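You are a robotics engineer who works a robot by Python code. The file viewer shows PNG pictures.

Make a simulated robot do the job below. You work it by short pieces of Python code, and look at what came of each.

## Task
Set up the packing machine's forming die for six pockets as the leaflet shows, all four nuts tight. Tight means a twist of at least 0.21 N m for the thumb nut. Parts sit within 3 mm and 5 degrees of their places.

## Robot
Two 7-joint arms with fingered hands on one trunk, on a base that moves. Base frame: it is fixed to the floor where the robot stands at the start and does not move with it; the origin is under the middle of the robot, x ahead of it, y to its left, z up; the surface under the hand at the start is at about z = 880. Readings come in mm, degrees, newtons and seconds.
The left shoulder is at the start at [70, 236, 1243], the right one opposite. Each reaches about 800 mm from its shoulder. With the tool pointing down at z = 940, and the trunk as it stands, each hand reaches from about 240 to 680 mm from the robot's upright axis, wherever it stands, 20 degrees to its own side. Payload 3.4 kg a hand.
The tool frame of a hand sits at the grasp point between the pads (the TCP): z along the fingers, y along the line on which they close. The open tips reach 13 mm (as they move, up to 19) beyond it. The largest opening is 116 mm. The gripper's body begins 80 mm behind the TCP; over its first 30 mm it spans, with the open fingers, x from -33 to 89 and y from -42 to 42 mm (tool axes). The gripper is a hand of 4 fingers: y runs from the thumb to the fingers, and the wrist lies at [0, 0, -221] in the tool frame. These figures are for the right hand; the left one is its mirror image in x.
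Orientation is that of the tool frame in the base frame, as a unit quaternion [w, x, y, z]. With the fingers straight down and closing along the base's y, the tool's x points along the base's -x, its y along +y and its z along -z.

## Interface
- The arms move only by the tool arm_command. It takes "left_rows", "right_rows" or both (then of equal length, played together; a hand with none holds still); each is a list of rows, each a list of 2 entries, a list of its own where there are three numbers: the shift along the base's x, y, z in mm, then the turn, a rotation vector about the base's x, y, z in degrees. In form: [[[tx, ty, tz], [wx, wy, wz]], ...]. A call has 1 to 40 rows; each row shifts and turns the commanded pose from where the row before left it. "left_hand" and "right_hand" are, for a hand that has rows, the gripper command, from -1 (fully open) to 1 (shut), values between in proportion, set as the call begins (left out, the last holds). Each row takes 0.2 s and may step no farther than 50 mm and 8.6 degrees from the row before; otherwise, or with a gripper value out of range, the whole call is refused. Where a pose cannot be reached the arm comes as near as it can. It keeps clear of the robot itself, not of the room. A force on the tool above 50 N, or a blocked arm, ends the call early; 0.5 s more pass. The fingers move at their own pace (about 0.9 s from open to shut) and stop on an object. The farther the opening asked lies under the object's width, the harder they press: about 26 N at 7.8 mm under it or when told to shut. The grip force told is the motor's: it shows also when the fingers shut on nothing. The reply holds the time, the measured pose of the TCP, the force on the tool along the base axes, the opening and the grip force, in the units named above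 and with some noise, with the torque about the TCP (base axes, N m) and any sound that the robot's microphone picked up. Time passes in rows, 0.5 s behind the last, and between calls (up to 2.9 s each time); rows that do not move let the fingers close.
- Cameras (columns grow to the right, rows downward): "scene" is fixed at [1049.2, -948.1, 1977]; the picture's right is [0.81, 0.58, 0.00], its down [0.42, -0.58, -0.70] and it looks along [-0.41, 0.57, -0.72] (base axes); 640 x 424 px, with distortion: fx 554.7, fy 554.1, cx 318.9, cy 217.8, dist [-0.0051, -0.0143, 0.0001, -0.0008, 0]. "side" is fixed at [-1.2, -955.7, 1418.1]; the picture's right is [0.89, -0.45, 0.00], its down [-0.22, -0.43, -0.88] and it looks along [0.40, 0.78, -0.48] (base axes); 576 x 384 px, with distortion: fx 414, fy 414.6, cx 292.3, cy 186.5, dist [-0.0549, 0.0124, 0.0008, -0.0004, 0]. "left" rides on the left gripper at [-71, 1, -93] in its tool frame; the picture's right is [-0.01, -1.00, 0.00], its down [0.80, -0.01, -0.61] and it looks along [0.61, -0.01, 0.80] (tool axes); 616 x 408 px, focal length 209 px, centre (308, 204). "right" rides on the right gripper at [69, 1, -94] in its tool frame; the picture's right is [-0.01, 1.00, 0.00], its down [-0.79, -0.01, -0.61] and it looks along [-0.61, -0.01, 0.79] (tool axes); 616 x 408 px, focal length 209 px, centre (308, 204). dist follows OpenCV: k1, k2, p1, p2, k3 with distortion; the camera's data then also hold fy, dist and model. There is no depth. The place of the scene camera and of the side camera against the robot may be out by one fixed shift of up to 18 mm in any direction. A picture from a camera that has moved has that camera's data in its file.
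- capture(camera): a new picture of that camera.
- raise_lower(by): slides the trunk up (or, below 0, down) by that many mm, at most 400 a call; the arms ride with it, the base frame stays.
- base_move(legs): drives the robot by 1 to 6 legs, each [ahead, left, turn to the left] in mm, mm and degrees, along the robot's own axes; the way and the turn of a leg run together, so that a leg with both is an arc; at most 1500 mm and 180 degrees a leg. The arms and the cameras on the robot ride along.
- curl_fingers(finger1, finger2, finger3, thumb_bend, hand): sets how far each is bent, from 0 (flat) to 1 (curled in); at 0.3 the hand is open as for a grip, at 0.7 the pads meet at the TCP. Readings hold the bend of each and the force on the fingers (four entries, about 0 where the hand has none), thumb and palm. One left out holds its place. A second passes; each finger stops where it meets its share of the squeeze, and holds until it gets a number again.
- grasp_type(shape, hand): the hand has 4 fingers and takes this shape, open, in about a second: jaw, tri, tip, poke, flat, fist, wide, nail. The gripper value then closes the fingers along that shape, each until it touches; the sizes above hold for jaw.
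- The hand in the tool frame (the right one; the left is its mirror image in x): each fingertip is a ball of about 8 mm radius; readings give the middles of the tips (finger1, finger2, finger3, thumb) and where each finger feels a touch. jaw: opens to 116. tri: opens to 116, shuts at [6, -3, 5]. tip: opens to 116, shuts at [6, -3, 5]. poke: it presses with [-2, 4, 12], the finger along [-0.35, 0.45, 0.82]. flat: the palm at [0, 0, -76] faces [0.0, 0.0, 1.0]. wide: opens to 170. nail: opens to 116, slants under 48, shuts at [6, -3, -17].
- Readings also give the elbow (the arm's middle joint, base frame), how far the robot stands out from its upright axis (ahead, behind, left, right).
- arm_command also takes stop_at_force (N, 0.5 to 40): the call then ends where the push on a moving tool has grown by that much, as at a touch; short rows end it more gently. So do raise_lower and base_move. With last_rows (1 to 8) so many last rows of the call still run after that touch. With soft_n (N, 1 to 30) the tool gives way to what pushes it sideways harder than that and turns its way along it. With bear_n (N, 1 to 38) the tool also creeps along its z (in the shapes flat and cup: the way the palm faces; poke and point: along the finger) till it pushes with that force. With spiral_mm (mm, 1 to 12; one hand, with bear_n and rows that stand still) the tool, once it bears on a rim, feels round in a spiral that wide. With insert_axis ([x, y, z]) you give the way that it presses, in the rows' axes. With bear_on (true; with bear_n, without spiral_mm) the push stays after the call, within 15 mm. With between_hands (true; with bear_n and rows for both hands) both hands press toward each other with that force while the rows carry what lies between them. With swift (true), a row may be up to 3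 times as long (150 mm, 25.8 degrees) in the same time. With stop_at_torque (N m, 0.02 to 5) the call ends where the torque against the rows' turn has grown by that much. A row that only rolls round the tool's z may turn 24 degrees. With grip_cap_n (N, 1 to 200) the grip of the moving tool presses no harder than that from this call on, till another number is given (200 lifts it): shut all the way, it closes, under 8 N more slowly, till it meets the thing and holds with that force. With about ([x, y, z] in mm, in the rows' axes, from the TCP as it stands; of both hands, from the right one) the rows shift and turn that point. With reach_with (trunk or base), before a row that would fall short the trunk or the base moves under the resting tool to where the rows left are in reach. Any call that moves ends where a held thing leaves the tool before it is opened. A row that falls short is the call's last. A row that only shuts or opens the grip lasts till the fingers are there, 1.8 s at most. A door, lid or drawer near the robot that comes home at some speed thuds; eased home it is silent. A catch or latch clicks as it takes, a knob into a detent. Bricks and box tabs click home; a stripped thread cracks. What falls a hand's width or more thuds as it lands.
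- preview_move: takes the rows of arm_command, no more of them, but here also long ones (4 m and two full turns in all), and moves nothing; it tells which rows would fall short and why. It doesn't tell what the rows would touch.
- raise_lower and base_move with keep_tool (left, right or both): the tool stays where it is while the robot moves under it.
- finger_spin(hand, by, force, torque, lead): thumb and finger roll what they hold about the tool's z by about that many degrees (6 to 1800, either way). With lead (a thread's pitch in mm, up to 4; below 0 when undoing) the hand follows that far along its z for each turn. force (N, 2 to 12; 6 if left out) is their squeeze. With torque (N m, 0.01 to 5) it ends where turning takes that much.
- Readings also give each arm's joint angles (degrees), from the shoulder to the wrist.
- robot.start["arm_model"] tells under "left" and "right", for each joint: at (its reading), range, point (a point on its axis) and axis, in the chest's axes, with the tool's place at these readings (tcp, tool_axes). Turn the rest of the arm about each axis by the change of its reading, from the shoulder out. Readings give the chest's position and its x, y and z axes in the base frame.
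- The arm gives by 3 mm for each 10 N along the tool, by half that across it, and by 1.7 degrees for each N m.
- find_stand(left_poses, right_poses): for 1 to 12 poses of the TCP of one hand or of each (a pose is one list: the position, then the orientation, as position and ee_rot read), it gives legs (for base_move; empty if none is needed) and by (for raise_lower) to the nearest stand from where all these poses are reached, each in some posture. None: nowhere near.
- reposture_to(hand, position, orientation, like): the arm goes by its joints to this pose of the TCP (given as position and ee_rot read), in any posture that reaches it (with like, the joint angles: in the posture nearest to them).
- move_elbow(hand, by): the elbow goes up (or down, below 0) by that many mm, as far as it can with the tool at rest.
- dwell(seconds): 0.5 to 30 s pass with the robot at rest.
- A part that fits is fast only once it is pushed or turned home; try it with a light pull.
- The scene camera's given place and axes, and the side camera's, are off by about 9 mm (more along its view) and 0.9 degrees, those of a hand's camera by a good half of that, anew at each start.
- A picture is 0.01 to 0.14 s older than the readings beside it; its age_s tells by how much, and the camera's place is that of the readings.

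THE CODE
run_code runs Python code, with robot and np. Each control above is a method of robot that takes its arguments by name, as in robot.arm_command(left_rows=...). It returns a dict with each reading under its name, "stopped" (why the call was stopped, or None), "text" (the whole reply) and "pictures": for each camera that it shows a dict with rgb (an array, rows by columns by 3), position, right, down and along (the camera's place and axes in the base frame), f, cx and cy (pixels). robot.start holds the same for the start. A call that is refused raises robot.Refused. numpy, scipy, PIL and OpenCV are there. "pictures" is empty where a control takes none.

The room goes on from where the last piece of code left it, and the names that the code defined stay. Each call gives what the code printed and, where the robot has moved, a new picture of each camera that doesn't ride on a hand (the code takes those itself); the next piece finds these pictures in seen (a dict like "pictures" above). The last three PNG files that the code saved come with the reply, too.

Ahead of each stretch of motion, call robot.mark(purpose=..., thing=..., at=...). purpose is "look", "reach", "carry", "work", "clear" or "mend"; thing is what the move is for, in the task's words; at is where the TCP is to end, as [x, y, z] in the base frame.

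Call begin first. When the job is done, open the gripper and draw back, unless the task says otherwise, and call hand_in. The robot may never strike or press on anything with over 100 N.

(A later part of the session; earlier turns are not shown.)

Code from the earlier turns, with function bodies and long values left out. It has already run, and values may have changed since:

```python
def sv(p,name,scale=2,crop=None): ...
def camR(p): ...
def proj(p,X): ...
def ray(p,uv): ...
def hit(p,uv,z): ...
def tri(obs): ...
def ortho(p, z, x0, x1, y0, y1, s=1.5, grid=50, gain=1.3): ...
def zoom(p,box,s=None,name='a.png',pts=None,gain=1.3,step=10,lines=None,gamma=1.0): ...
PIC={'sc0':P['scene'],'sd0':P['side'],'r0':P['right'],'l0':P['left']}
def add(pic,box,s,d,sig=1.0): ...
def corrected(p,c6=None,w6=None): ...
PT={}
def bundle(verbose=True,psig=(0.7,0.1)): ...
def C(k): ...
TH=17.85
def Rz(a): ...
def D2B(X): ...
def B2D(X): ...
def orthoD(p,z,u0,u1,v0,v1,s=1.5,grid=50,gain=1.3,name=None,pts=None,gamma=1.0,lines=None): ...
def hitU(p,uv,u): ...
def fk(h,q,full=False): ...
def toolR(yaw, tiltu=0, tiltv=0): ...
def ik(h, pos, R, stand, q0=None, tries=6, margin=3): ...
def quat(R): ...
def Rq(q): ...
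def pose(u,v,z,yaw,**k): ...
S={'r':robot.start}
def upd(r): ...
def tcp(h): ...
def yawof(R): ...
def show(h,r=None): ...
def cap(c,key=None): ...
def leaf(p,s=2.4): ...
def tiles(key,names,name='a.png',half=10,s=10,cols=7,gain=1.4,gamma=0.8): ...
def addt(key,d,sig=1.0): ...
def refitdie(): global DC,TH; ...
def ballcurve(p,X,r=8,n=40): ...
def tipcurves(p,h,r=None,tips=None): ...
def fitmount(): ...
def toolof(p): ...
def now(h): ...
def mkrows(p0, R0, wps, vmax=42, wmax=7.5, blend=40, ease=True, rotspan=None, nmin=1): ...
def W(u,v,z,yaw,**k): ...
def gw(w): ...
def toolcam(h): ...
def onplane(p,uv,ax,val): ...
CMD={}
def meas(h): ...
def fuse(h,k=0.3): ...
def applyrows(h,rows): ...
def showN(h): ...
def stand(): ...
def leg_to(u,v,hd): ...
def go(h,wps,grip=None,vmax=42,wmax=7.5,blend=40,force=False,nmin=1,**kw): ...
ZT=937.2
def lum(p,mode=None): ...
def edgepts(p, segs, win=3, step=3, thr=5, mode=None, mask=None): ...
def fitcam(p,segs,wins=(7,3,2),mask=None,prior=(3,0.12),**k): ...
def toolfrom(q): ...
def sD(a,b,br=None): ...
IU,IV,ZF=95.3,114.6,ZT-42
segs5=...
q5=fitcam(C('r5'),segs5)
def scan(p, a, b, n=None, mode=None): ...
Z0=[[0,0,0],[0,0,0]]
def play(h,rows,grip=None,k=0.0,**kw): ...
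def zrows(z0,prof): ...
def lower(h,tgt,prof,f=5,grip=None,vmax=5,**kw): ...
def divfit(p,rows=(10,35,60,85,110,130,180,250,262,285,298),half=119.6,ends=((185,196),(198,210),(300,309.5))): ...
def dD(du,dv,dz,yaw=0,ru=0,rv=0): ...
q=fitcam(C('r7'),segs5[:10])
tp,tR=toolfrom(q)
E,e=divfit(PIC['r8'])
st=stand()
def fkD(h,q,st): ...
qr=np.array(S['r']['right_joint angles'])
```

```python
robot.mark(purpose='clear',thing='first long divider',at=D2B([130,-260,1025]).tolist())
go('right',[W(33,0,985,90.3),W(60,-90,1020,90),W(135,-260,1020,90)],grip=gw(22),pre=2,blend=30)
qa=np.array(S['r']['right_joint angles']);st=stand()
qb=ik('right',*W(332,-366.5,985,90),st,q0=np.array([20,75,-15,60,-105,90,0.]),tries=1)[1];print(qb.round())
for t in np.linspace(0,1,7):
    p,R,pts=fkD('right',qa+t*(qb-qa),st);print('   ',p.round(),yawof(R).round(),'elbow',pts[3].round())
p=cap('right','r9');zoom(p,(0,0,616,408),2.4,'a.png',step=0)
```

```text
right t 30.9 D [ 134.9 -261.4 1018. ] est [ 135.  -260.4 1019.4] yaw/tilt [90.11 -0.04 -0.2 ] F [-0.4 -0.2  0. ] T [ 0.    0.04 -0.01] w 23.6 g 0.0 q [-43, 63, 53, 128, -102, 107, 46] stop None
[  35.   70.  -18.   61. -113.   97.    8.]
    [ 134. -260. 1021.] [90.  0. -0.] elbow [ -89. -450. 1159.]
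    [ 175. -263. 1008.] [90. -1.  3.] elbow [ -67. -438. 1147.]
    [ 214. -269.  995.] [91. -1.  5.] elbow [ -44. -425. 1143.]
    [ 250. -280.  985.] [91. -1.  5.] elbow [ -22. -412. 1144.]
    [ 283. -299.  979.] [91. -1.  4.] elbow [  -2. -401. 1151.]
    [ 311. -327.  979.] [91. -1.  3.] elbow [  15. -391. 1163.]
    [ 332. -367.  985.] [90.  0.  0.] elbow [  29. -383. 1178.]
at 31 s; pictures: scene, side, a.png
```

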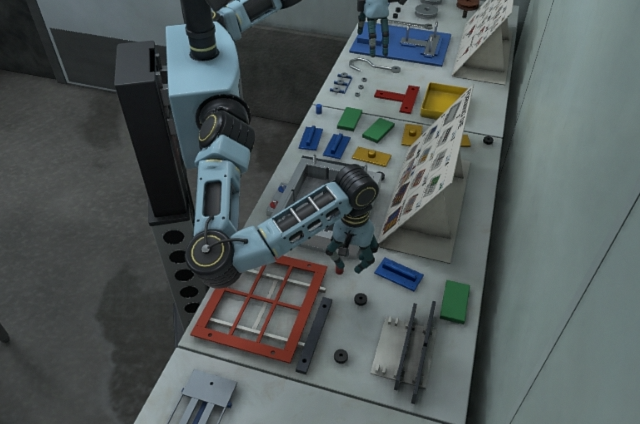

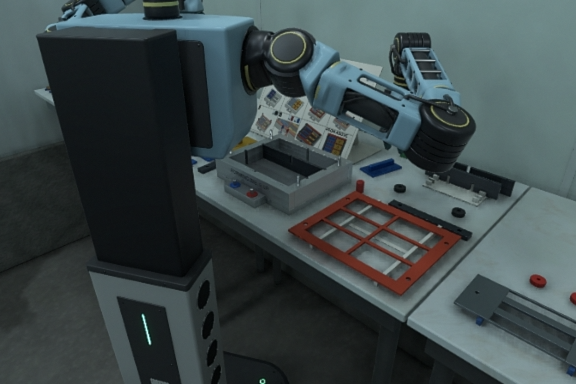

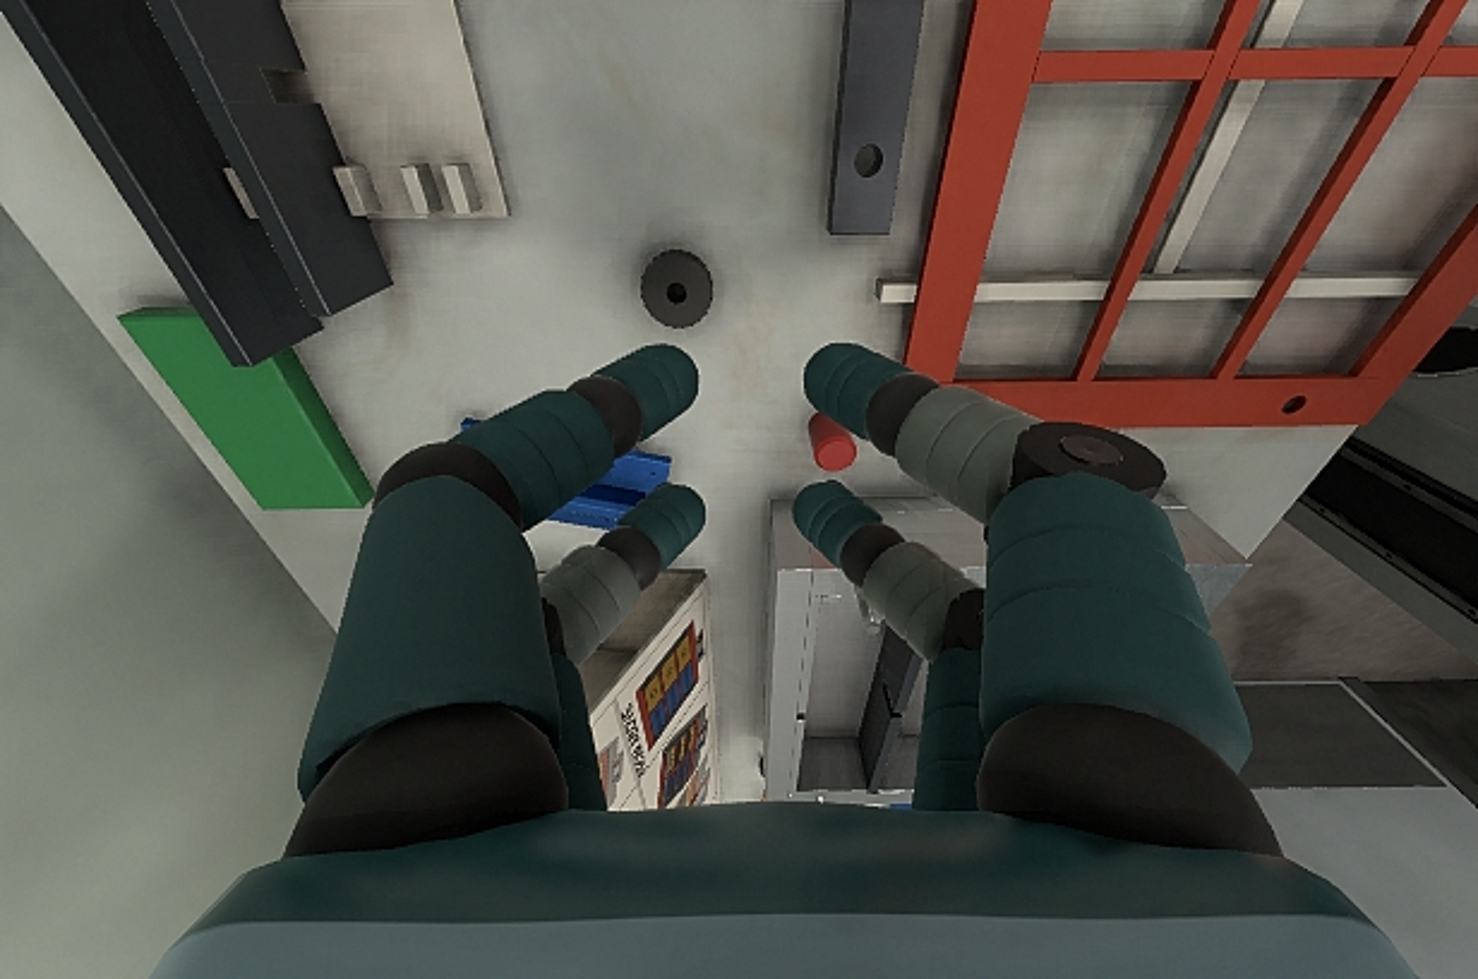

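```python
print(B2D(PT['d3L']),B2D(PT['d3R']),B2D(PT['d2L']),B2D(PT['d2R']))
robot.mark(purpose='reach',thing='second long divider',at=D2B([331.5,-366.3,923]).tolist())
go('right',[W(322,-362,985,90),W(331.5,-367.5,955,90)],grip=gw(17),blend=25)
p=cap('right','r10');orthoD(p,927,270,360,-450,-235,6.5,grid=10,name='a.png',gamma=0.6)
zoom(p,(0,0,616,408),2.4,'b.png',step=0)
```

```text
[ 331.51473266 -247.44822056  927.10039956] [ 331.61402066 -485.8647761   927.13213884] [ 291.09933063 -266.5543556   926.88671151] [ 292.75517701 -467.31383244  927.07644731]
right t 33.7 D [ 331.6 -367.8  954.6] est [ 331.5 -367.6  954.9] yaw/tilt [90.13 -0.09 -0.11] F [-0.3 -0.6  0.2] T [0. 0. 0.] w 16.7 g 0.1 q [-58, 106, 30, 61, -67, 70, 8] stop None
at 34 s; pictures: scene, side, a.png, b.png
```

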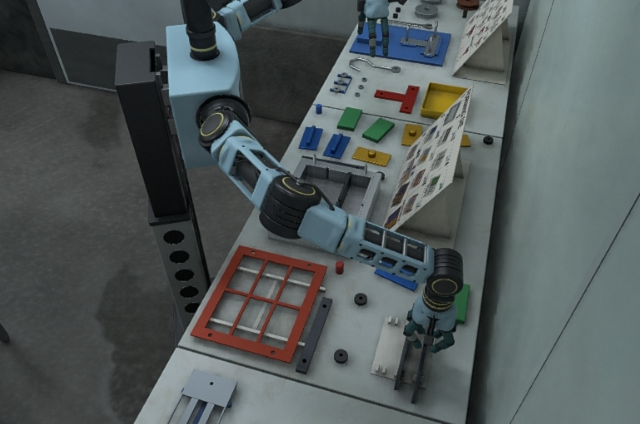

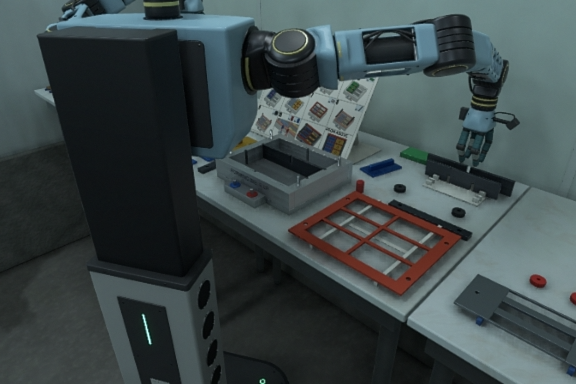

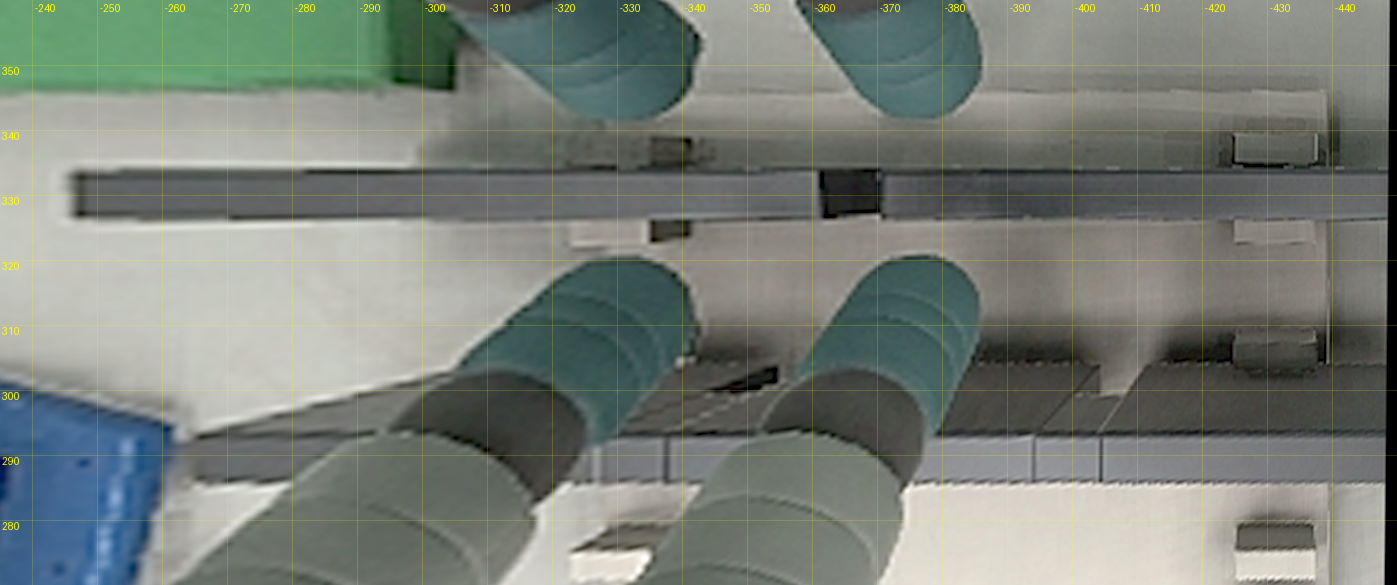

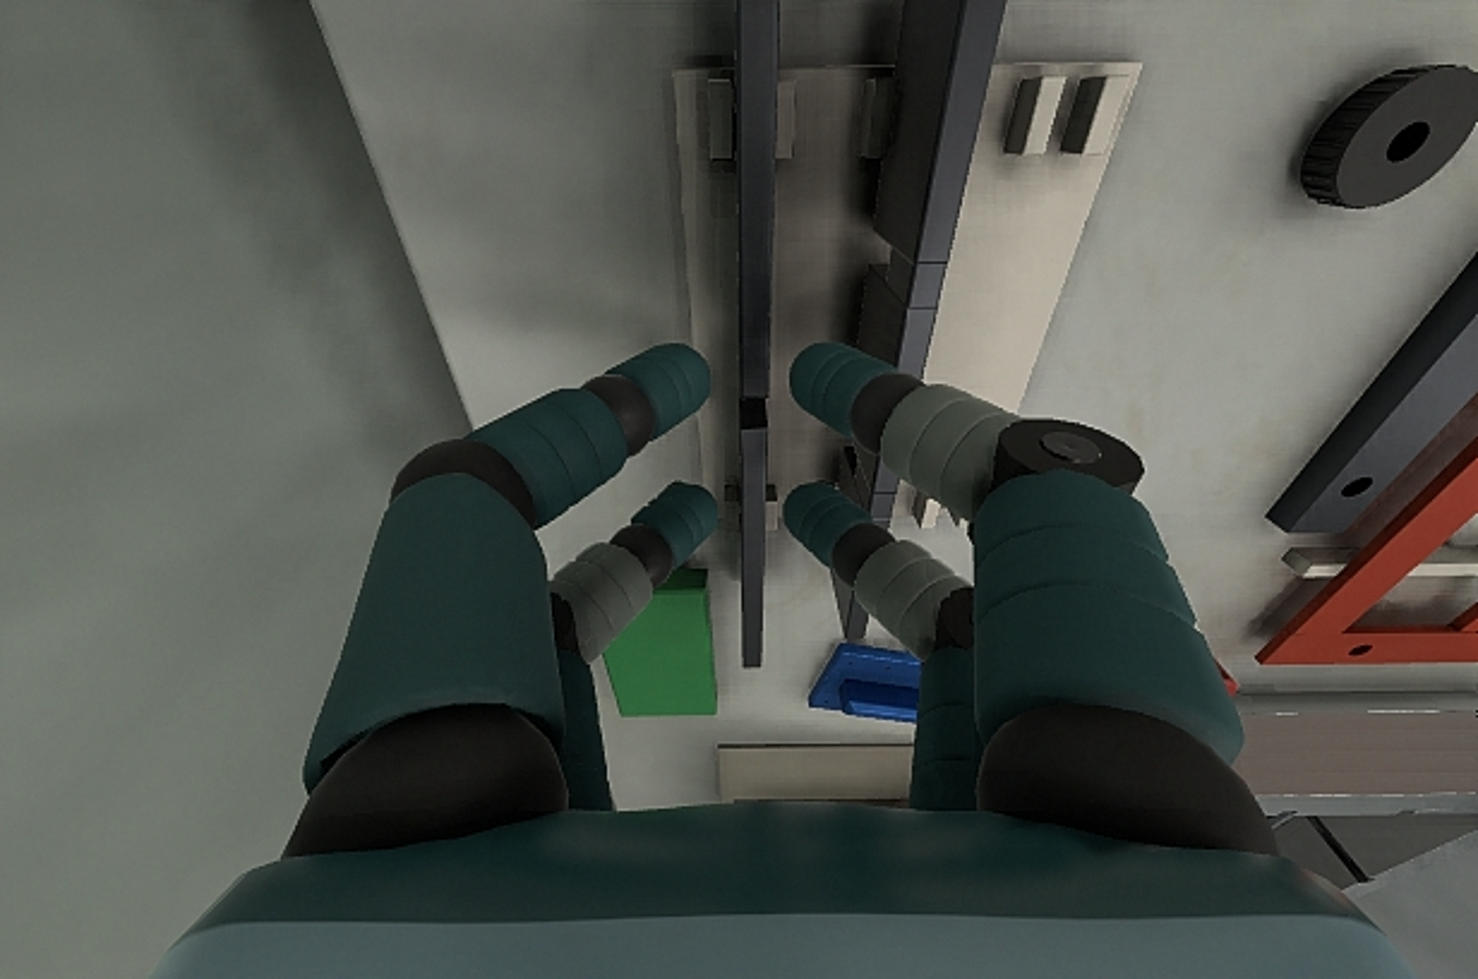

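```python
def pv(h,wps,**k):
    p,R=CMD[h];rows=mkrows(p,R,wps,**k);t=robot.preview_move(**{h+'_rows':rows})['text'];print(len(rows),t.split('\n')[0][:420]);return 'every row' in t
for mid in [[(200,-300,1015),(-20,-20,1015)],[(120,-330,1015),(-20,-100,1015)],[(150,-200,1015),(60,-60,1015),(-10,-10,1005)]]:
    pv('right',[W(331,-366,975,90)]+[W(*m,90) for m in mid]+[W(-33,0,985,90),W(-33,0,932,90)],blend=25)
st=stand();qa=np.array(S['r']['right_joint angles'])
for dz in (0,-50,-100): print(dz,[(round(e,1),q.round()) for e,q in [ik('right',*W(-33,0,z,90),(st[0],st[1],st[2],st[3]+dz),q0=np.array([-56,135,45,133,-85,60,107.]),tries=1,margin=1) for z in (990,932)]])
for q0 in ([20,75,-15,60,-105,90,0.],[100,70,-100,60,-70,70,0.]):
  qb=ik('right',*W(331,-366.5,960,90),st,q0=np.array(q0),tries=1)[1];print(qb.round())
  for t in np.linspace(0,1,7):
    p,R,pts=fkD('right',qa+t*(qb-qa),st);print('   ',p.round(),yawof(R).round(),'elbow',pts[3].round())
```

```text
17 right hand would fall short: row 12, 13 (row 12: joint 4 at its end (1 is at the shoulder); short by 41.0 mm and 0.0 degrees; another posture of the arm reaches the last pose; with reach_with the robot looks for a place from which the rows are in reach)
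18 right hand would fall short: row 9, 10, 11, 12, 13, 14, 15 (row 9: joint 4 at its end (1 is at the shoulder); short by 5.0 mm and 0.0 degrees; another posture of the arm reaches the last pose; with reach_with the robot looks for a place from which the rows are in reach)
16 every row is in reach
0 [(np.float64(0.0), array([-55., 140.,  50., 142., -85.,  60., 121.])), (np.float64(0.0), array([-65., 144.,  45., 139., -98.,  56., 127.]))]
-50 [(np.float64(0.0), array([-48., 137.,  55., 142., -73.,  65., 116.])), (np.float64(0.0), array([-56., 141.,  49., 142., -86.,  59., 122.]))]
-100 [(np.float64(0.0), array([-41., 135.,  60., 141., -62.,  71., 111.])), (np.float64(0.0), array([-49., 138.,  54., 142., -75.,  64., 117.]))]
[  32.   69.  -18.   60. -113.   94.    8.]
    [ 330. -367.  959.] [90.  0. -0.] elbow [  39. -380. 1274.]
    [ 321. -420.  983.] [86.  2. -2.] elbow [  17. -403. 1271.]
    [ 307. -454.  985.] [83.  2. -3.] elbow [  -0. -419. 1256.]
    [ 296. -463.  974.] [82.  1. -2.] elbow [  -9. -425. 1233.]
    [ 295. -448.  959.] [83. -0. -0.] elbow [  -7. -420. 1206.]
    [ 308. -414.  951.] [86. -1.  0.] elbow [   6. -405. 1184.]
    [ 331. -367.  960.] [90.  0.  0.] elbow [  27. -381. 1172.]
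[  94.   79. -109.   60.  -82.   78.   10.]
    [ 330. -367.  959.] [90.  0. -0.] elbow [  39. -380. 1274.]
    [ 314. -434.  981.] [83.  2. -2.] elbow [  13. -405. 1281.]
    [ 290. -468.  970.] [78.  1. -1.] elbow [  -6. -422. 1269.]
    [ 276. -463.  943.] [77. -1.  2.] elbow [ -12. -427. 1247.]
    [ 280. -430.  923.] [80. -2.  5.] elbow [  -3. -420. 1230.]
    [ 300. -391.  926.] [85. -2.  4.] elbow [  15. -405. 1226.]
    [ 331. -367.  960.] [90.  0.  0.] elbow [  33. -389. 1243.]
at 34 s; pictures: scene, side
```

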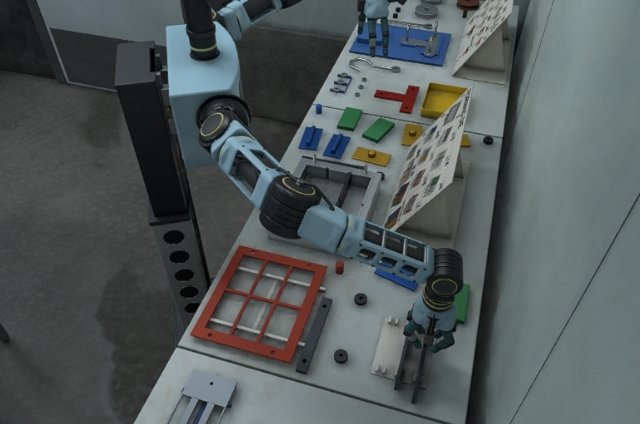

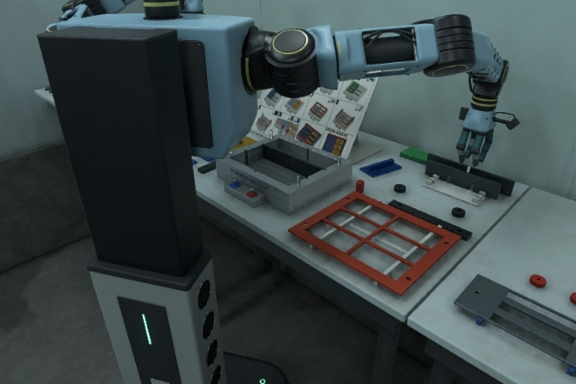

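```python
go('right',[W(330.1,-365.6,942,90),W(330.1,-365.6,923,90)],vmax=14)
play('right',[Z0],grip=1);print(S['r']['right_fingertips'],S['r']['right_finger forces'])
cap('right','r11');E,e=divfit(PIC['r11']);print(np.round(E,1)[:,:,0].T,np.round(e,1))
if min(S['r']['right_finger forces'][i] for i in (0,1,2,4))>10:
    robot.mark(purpose='carry',thing='second long divider',at=D2B([-33.3,0,933]).tolist())
    go('right',[W(330.1,-365.6,985,90),W(150,-200,1015,90.2),W(60,-60,1015,90.3),W(-10,-8,1005,90.3),W(-33.5,-2,984,90.3)],vmax=36,blend=25)
    p=cap('right','r12');zoom(p,(0,0,616,408),2.4,'a.png',step=0)
    orthoD(p,ZT,-130,130,-100,150,4.5,grid=10,name='b.png',gamma=0.7)
```

```text
right t 34.8 D [ 330.5 -366.7  923.5] est [ 330.2 -365.9  923.1] yaw/tilt [90.1  -0.11 -0.06] F [-0.5  0.5  0.4] T [ 0.    0.   -0.02] w 16.7 g 0.0 q [-61, 110, 23, 59, -59, 63, 6] stop None
right t 36.9 D [ 330.5 -366.8  923.4] est [ 330.2 -365.9  923.1] yaw/tilt [90.14 -0.1  -0.08] F [-0.   0.   0.2] T [0.01 0.02 0.03] w 5.0 g 26.2 q [-61, 110, 23, 59, -59, 63, 6] stop None
[[18.8, 9.2, 4.4], [-18.8, 9.3, 4.2], [-18.7, -7.8, 4.4], [18.9, -8.8, 2.7]] [23.9, 22.9, 23.0, 0.1, 23.6, 0.0]
[[303.1 302.9 303.  304.5 304.6 304.7 306.9 308.  308.  308.1 308.2]
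 [327.  328.  327.  326.1 324.2 323.2 323.  320.  320.  319.  318.8]] [[312.  191.9]
 [312.  206.2]
 [312.  308.7]]
right t 41.8 D [-32.8  -3.2 983.2] est [-33.3  -2.4 983.7] yaw/tilt [90.15  0.01  0.09] F [-0.   0.3 -2.3] T [-0.02  0.02 -0.01] w 5.3 g 26.3 q [-53, 142, 47, 143, -85, 57, 122] stop None
at 42 s; pictures: scene, side, a.png, b.png
```

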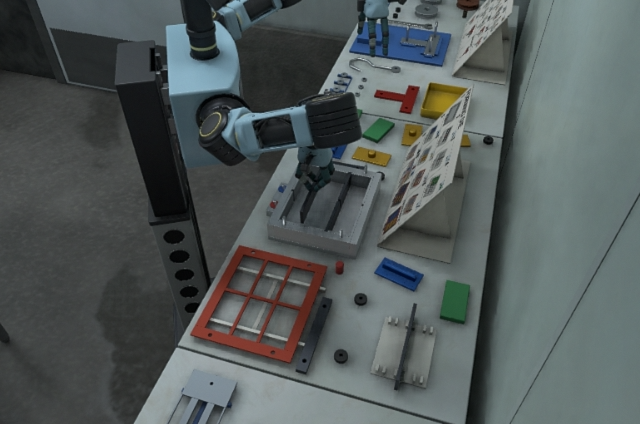

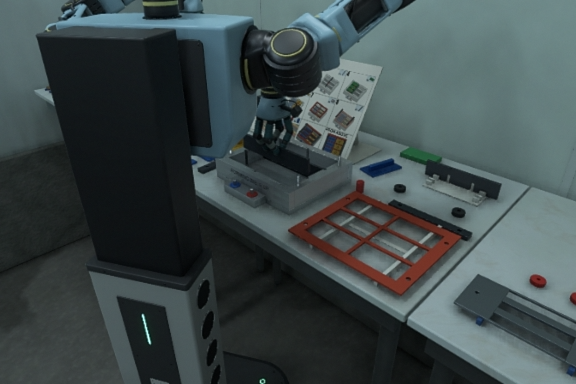

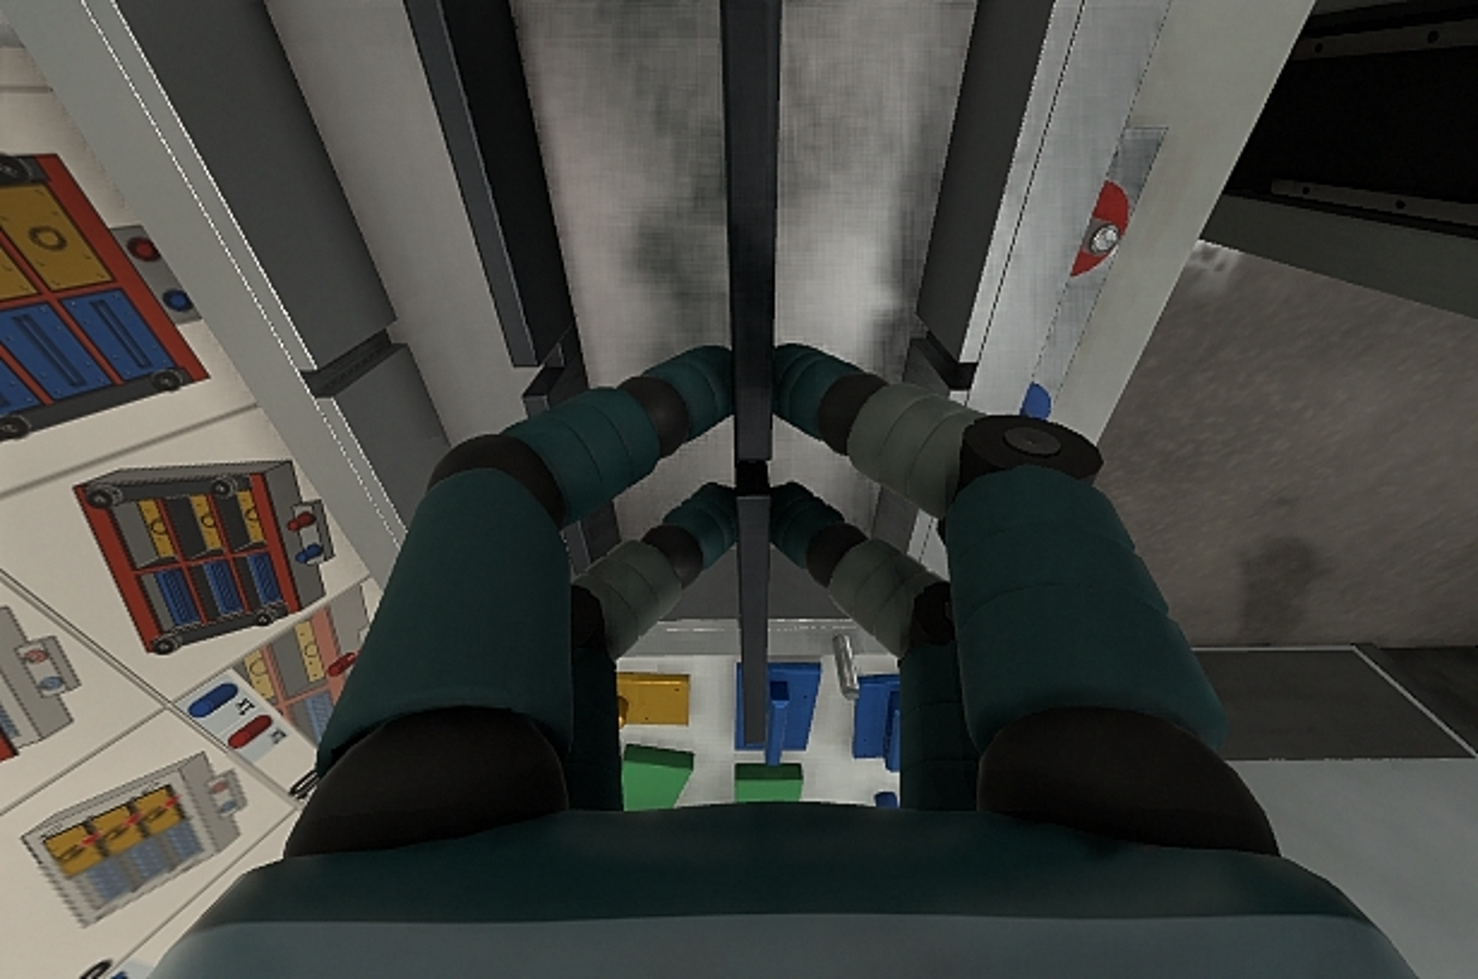

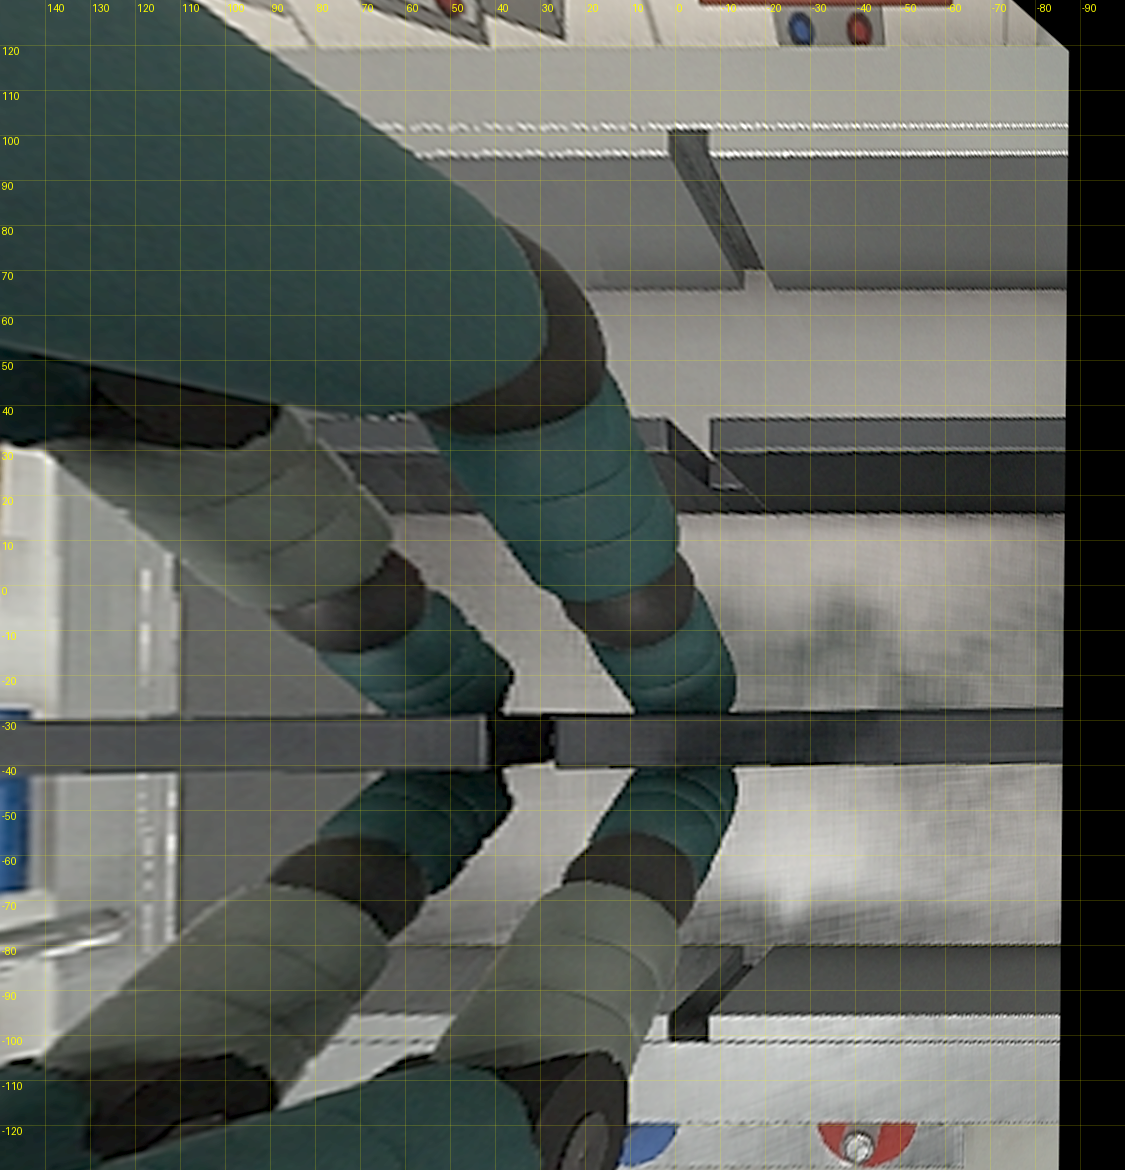

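```python
segs12=[sD((IU,-80,ZT),(IU,-10,ZT),(1,0,0)),sD((IU,10,ZT),(IU,50,ZT),(1,0,0)),sD((-IU,-80,ZT),(-IU,-10,ZT),(-1,0,0)),sD((-IU,55,ZT),(-IU,70,ZT),(-1,0,0)),
 sD((-25,IV,ZT),(2,IV,ZT),(0,1,0)),sD((-65,IV,ZT),(-45,IV,ZT),(0,1,0))]+segs5[6:10]
q=fitcam(C('r12'),segs12);tp,tR=toolfrom(q);print(B2D(tp).round(2),yawof(tR).round(2))
def divpose(key,q,zt=-3.7,rows=(10,35,60,85,110,130,180,250,262,285,298),ends=((185,198),(199,212),(302,312))):
    p=PIC[key];E,e=divfit(p,rows,ends=ends);tc=toolcam('right');tp,tR=toolfrom(q)
    A=np.array([[onplane(tc,a,2,zt),onplane(tc,b,2,zt)] for a,b in E]);M=A.mean(1);c=np.polyfit(M[:,0],M[:,1],1)
    print('thick',(A[:,1,1]-A[:,0,1]).round(1),'res',(M[:,1]-np.polyval(c,M[:,0])).round(2),'y0',c[1].round(2),'yaw in hand',np.degrees(c[0]).round(2))
    ex=[onplane(tc,x,2,zt)[0] for x in e];print('ends',np.round(ex,2),np.round(e,1)[:,1])
    x0=(ex[0]+ex[1])/2
    for x in (x0-119.4,x0,x0+119.4): print(B2D(tp+tR@np.array([x,np.polyval(c,x),zt])).round(2),B2D(tp+tR@np.array([x,np.polyval(c,x),zt+42])).round(2))
divpose('r12',q);divpose('r5',q5)
zoom(PIC['r12'],(296,176,332,216),20,'a.png',gamma=0.45,gain=1.6,step=2)
zoom(PIC['r5'],(296,176,332,216),20,'b.png',gamma=0.45,gain=1.6,step=2)
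```

```text
cam shift (die axes) [ 0.27  2.56 -0.47] [ 0.26  0.02 -0.01] res {0: (51, 0.0), 1: (15, -0.1), 2: (47, 0.1), 3: (4, 0.1), 4: (8, -0.3), 5: (6, -0.0), 6: (2, 0.2), 7: (2, -0.1), 8: (2, -0.4), 9: (2, -0.0)}
[-32.52  -0.23 982.99] [90.14 -0.01  0.35]
thick [ 8.3  8.2  8.1  8.1  7.9  8.2  8.1  8.   8.4 10.9 13.4] res [-0.   -0.   -0.02  0.08  0.01 -0.    0.09 -0.11 -0.15 -0.28  0.39] y0 0.33 yaw in hand -0.51
ends [   3.95   -6.58 -123.36] [191.1 206.9 310. ]
[-34.22 120.46 987.43] [-34.22 120.72 945.43]
[-32.86   1.07 986.7 ] [-32.87   1.32 944.7 ]
[ -31.51 -118.33  985.98] [ -31.52 -118.07  943.98]
thick [8.2 8.2 8.3 8.1 8.2 8.2 8.1 7.6 8.2 7.8 8.2] res [ 0.05  0.04 -0.02  0.06 -0.01 -0.07 -0.1   0.06 -0.08 -0.    0.06] y0 -0.14 yaw in hand 0.42
ends [   4.7    -5.27 -119.89] [189.9 205.  308. ]
[ 36.01 121.32 989.93] [ 36.21 121.3  947.93]
[ 34.53   1.93 989.99] [ 34.74   1.9  947.99]
[  33.06 -117.47  990.05] [  33.26 -117.49  948.05]
at 42 s; pictures: a.png, b.png
```

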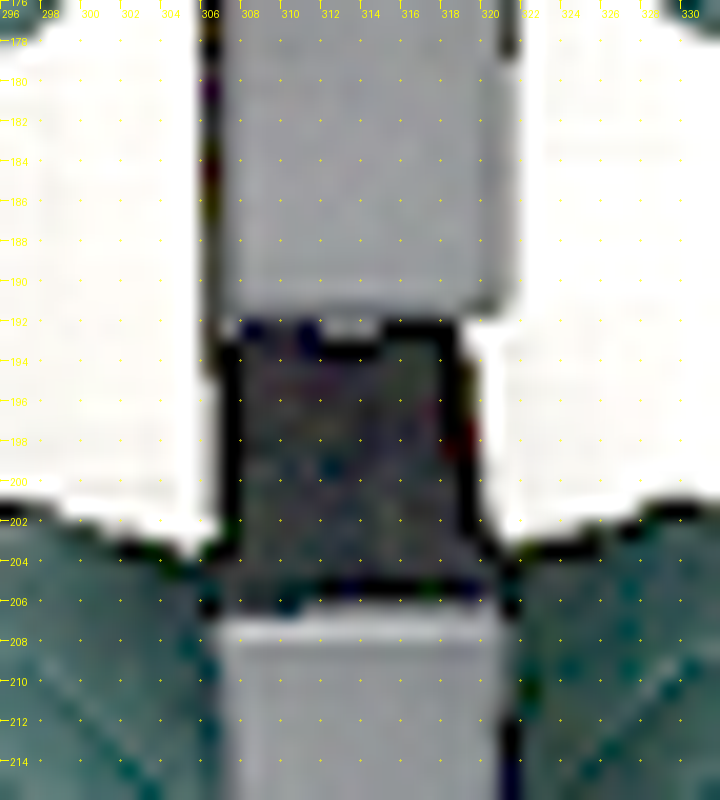

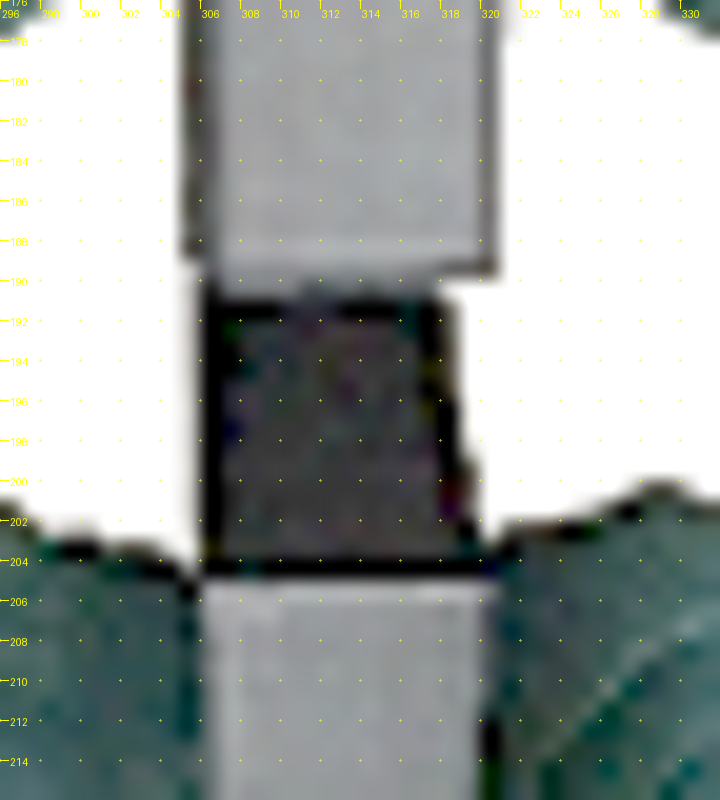

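```python
play('right',[dD(-0.25,-0.6,-2,-0.33,-0.2),dD(-0.2,-0.5,-1.8,-0.32,-0.2)])
cap('right','r13');q=fitcam(C('r13'),segs12);tp,tR=toolfrom(q);print(B2D(tp).round(2),yawof(tR).round(2))
divpose('r13',q,rows=(10,35,60,85,110,130,180,250,262))
```

```text
right t 42.6 D [-34.3  -3.9 980.3] est [-33.7  -3.5 979.9] yaw/tilt [89.62  0.17 -0.35] F [-0.   0.2 -2.1] T [-0.01  0.    0.01] w 5.3 g 25.6 q [-53, 143, 47, 143, -86, 57, 123] stop None
cam shift (die axes) [ 1.19  2.48 -0.4 ] [ 0.17 -0.01  0.01] res {0: (51, 0.0), 1: (15, -0.1), 2: (47, 0.1), 3: (4, 0.0), 4: (8, -0.4), 5: (6, 0.1), 6: (2, 0.1), 7: (2, 0.1), 8: (2, 0.0), 9: (2, -0.1)}
[-33.07  -1.16 980.13] [89.63  0.18 -0.19]
thick [8.3 8.2 8.1 8.1 7.9 8.3 8.1 8.  8.3] res [-0.04 -0.03 -0.05  0.06  0.    0.    0.12 -0.02 -0.05] y0 0.28 yaw in hand -0.45
ends [   3.96   -6.59 -123.38] [191.1 206.9 310. ]
[-33.54 119.58 983.43] [-33.41 119.44 941.43]
[-33.37   0.17 983.83] [-33.24   0.03 941.83]
[ -33.2  -119.23  984.22] [ -33.07 -119.37  942.22]
at 43 s; pictures: scene, side
```

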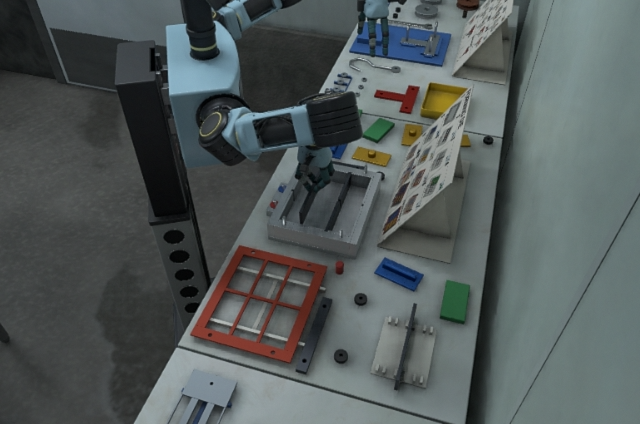

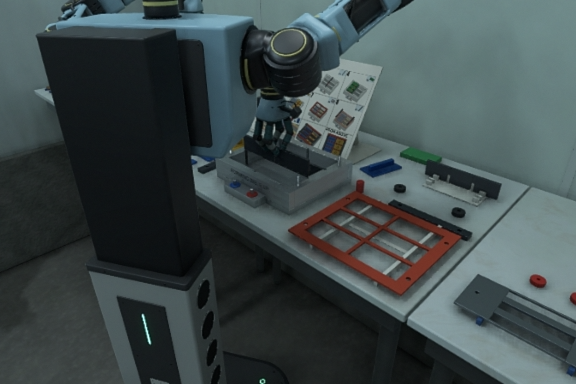

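```python
CMD['right']=(tp,tR)
rows=zrows(980,[(971,1.3),(938,4.5),(930.5,1.25)])
t=robot.preview_move(right_rows=rows)['text'];print(t[:300])
if 'every row' in t:
    play('right',rows,stop_at_force=5)
    cap('right','r14');zoom(PIC['r14'],(0,0,616,408),2.4,'a.png',step=0)
```

```text
every row is in reach
right fingertips at the last pose, as now bent (base frame): [[392.0, -85.0, 929.0], [381.0, -48.0, 928.0], [397.0, -43.0, 928.0], [408.0, -80.0, 930.0]]
right t 47.1 D [-33.1  -3.5 931.2] est [-33.1  -1.2 930.6] yaw/tilt [89.57  0.08 -0.41] F [-1.1  0.8 -1.8] T [ 0.05  0.03 -0.04] w 5.1 g 26.3 q [-61, 147, 42, 140, -97, 53, 129] stop None
at 47 s; pictures: scene, side, a.png
```

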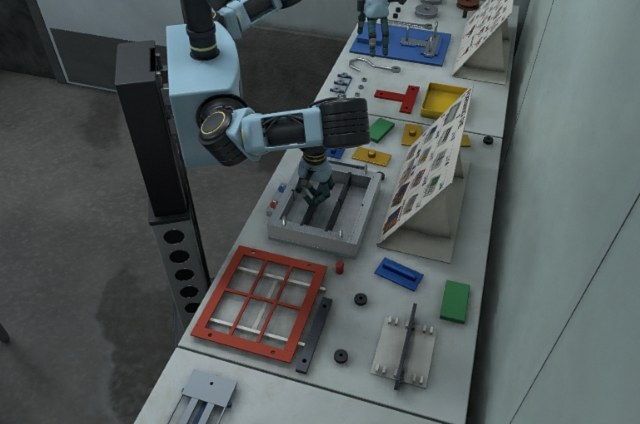

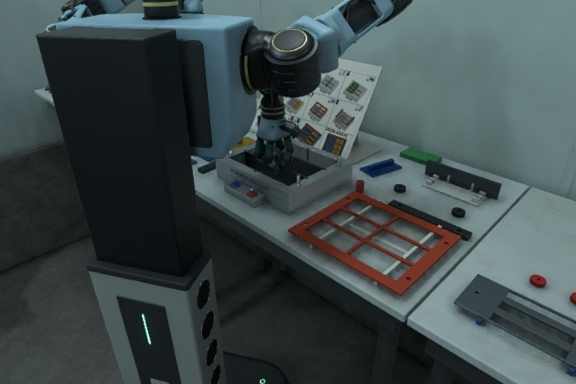

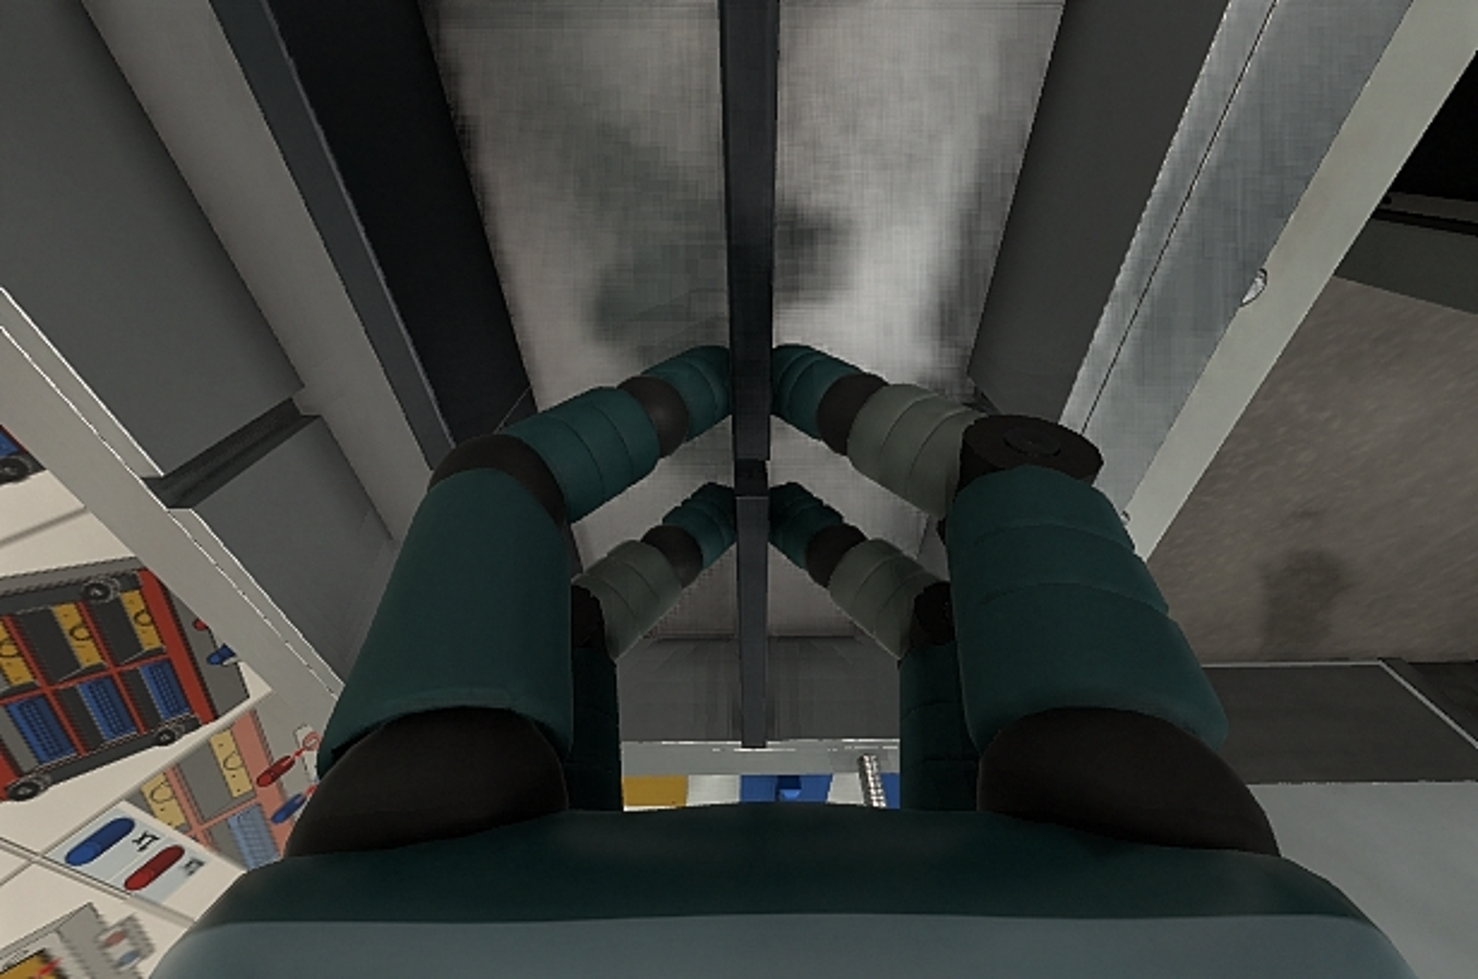

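```python
CMD['right']=(D2B([-33.2,-3.3,931]),CMD['right'][1])
robot.mark(purpose='clear',thing='second long divider',at=D2B([-33,-3,975]).tolist())
wps=[W(-33,-3,978,89.7),W(0,-12,1000,90),W(70,-70,1010,90),W(280,-355,985,90),W(289.8,-366,955,90)]
if pv('right',wps,blend=25):
    play('right',[Z0,Z0],grip=gw(17))
    robot.mark(purpose='reach',thing='cross divider',at=D2B([289.8,-366,925]).tolist())
    go('right',wps,blend=25)
    p=cap('right','r15');orthoD(p,927,250,330,-450,-235,6.5,grid=10,name='a.png',gamma=0.6)
```

```text
16 every row is in reach
right t 48.4 D [-32.1  -4.  931.2] est [-33.2  -3.3 931. ] yaw/tilt [89.59  0.07 -0.24] F [-0.  -0.   0.1] T [-0.01  0.    0.01] w 17.4 g 0.0 q [-61, 147, 42, 140, -97, 53, 129] stop None
right t 52.9 D [ 291.  -366.8  954.1] est [ 290.1 -366.2  954.7] yaw/tilt [89.75 -0.15 -0.02] F [ 0.1 -0.3  0. ] T [-0.01  0.03 -0.04] w 17.8 g 0.3 q [-33, 91, 20, 77, -86, 78, 17] stop None
at 53 s; pictures: scene, side, a.png
```

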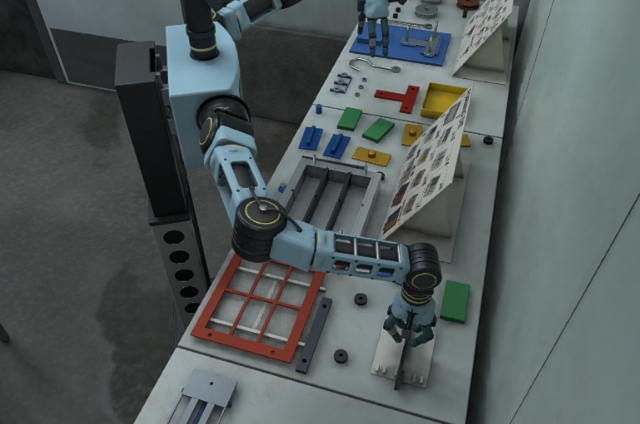

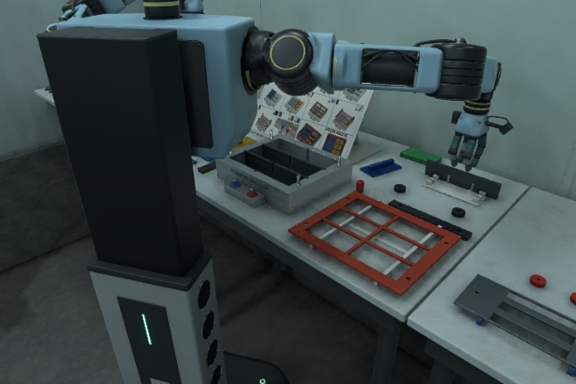

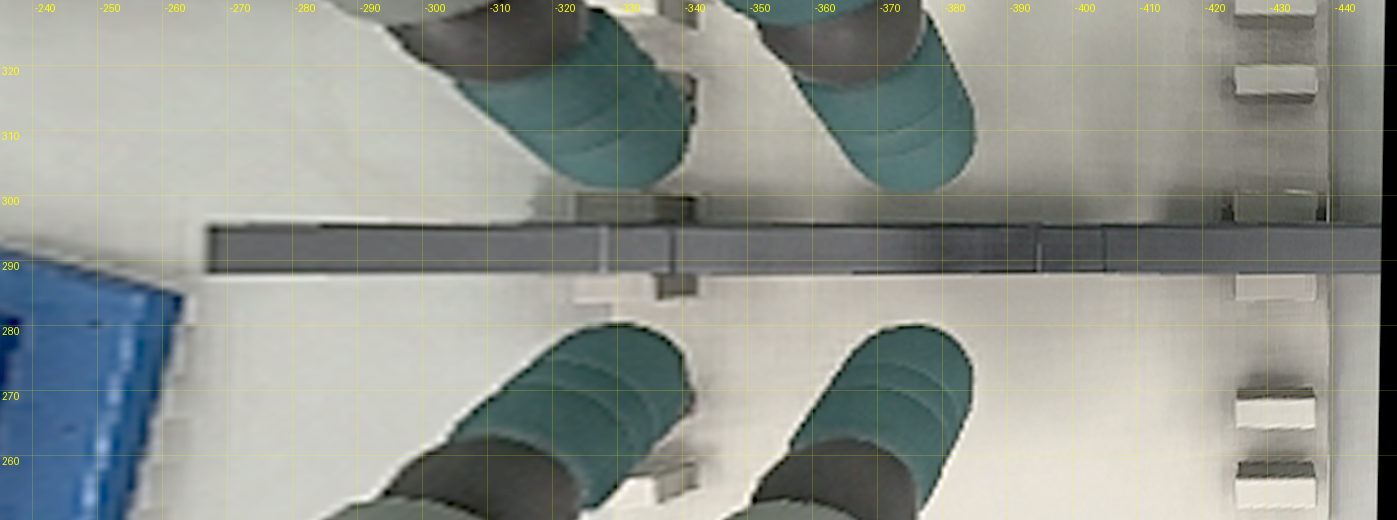

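```python
def rebase(h):
    CMD[h]=now(h)
rebase('right')
go('right',[W(291.6,-366.6,942,90),W(291.6,-366.6,925,90)],vmax=14)
play('right',[Z0],grip=1);print(S['r']['right_fingertips'],S['r']['right_finger forces'])
cap('right','r16')
wps=[W(291.6,-366.6,965,90),W(150,-200,1017,135),W(60,-65,1017,168),W(5,-8,1008,180),W(0,-2.5,987,180)]
if min(S['r']['right_finger forces'][i] for i in (0,1,2,4))>10 and pv('right',wps+[W(0,-2.5,933,180)],vmax=36,blend=22):
    robot.mark(purpose='carry',thing='cross divider',at=D2B([0,0,935]).tolist())
    go('right',wps,vmax=36,blend=22)
    p=cap('right','r17');zoom(p,(0,0,616,408),2.4,'a.png',step=0)
    orthoD(p,ZT,-130,100,-150,150,4.5,grid=10,name='b.png',gamma=0.7)
```

```text
right t 54.2 D [ 289.5 -365.3  926.2] est [ 291.  -366.2  925.4] yaw/tilt [89.77 -0.19  0.03] F [0.  0.1 0.2] T [-0.03  0.02  0.  ] w 17.8 g 0.2 q [-39, 96, 16, 75, -79, 69, 16] stop None
right t 55.6 D [ 290.1 -365.4  924.6] est [ 291.  -366.2  925.4] yaw/tilt [89.81 -0.1   0.06] F [0.2 0.  0.1] T [0.03 0.01 0.05] w 6.2 g 25.9 q [-39, 95, 16, 75, -79, 69, 16] stop None
[[19.2, 9.0, 3.9], [-19.0, 9.7, 3.9], [-18.8, -8.5, 4.0], [18.8, -9.1, 3.0]] [22.6, 23.4, 22.4, 0.0, 23.8, 0.0]
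18 every row is in reach
right t 60.5 D [  0.4  -2.2 986.9] est [  0.1  -2.4 987. ] yaw/tilt [-179.79    0.01    0.2 ] F [ 0.3 -0.1 -1.6] T [ 0.01  0.01 -0.01] w 6.1 g 25.8 q [-52, 138, 46, 139, -83, 59, 24] stop None
at 60 s; pictures: scene, side, a.png, b.png
```

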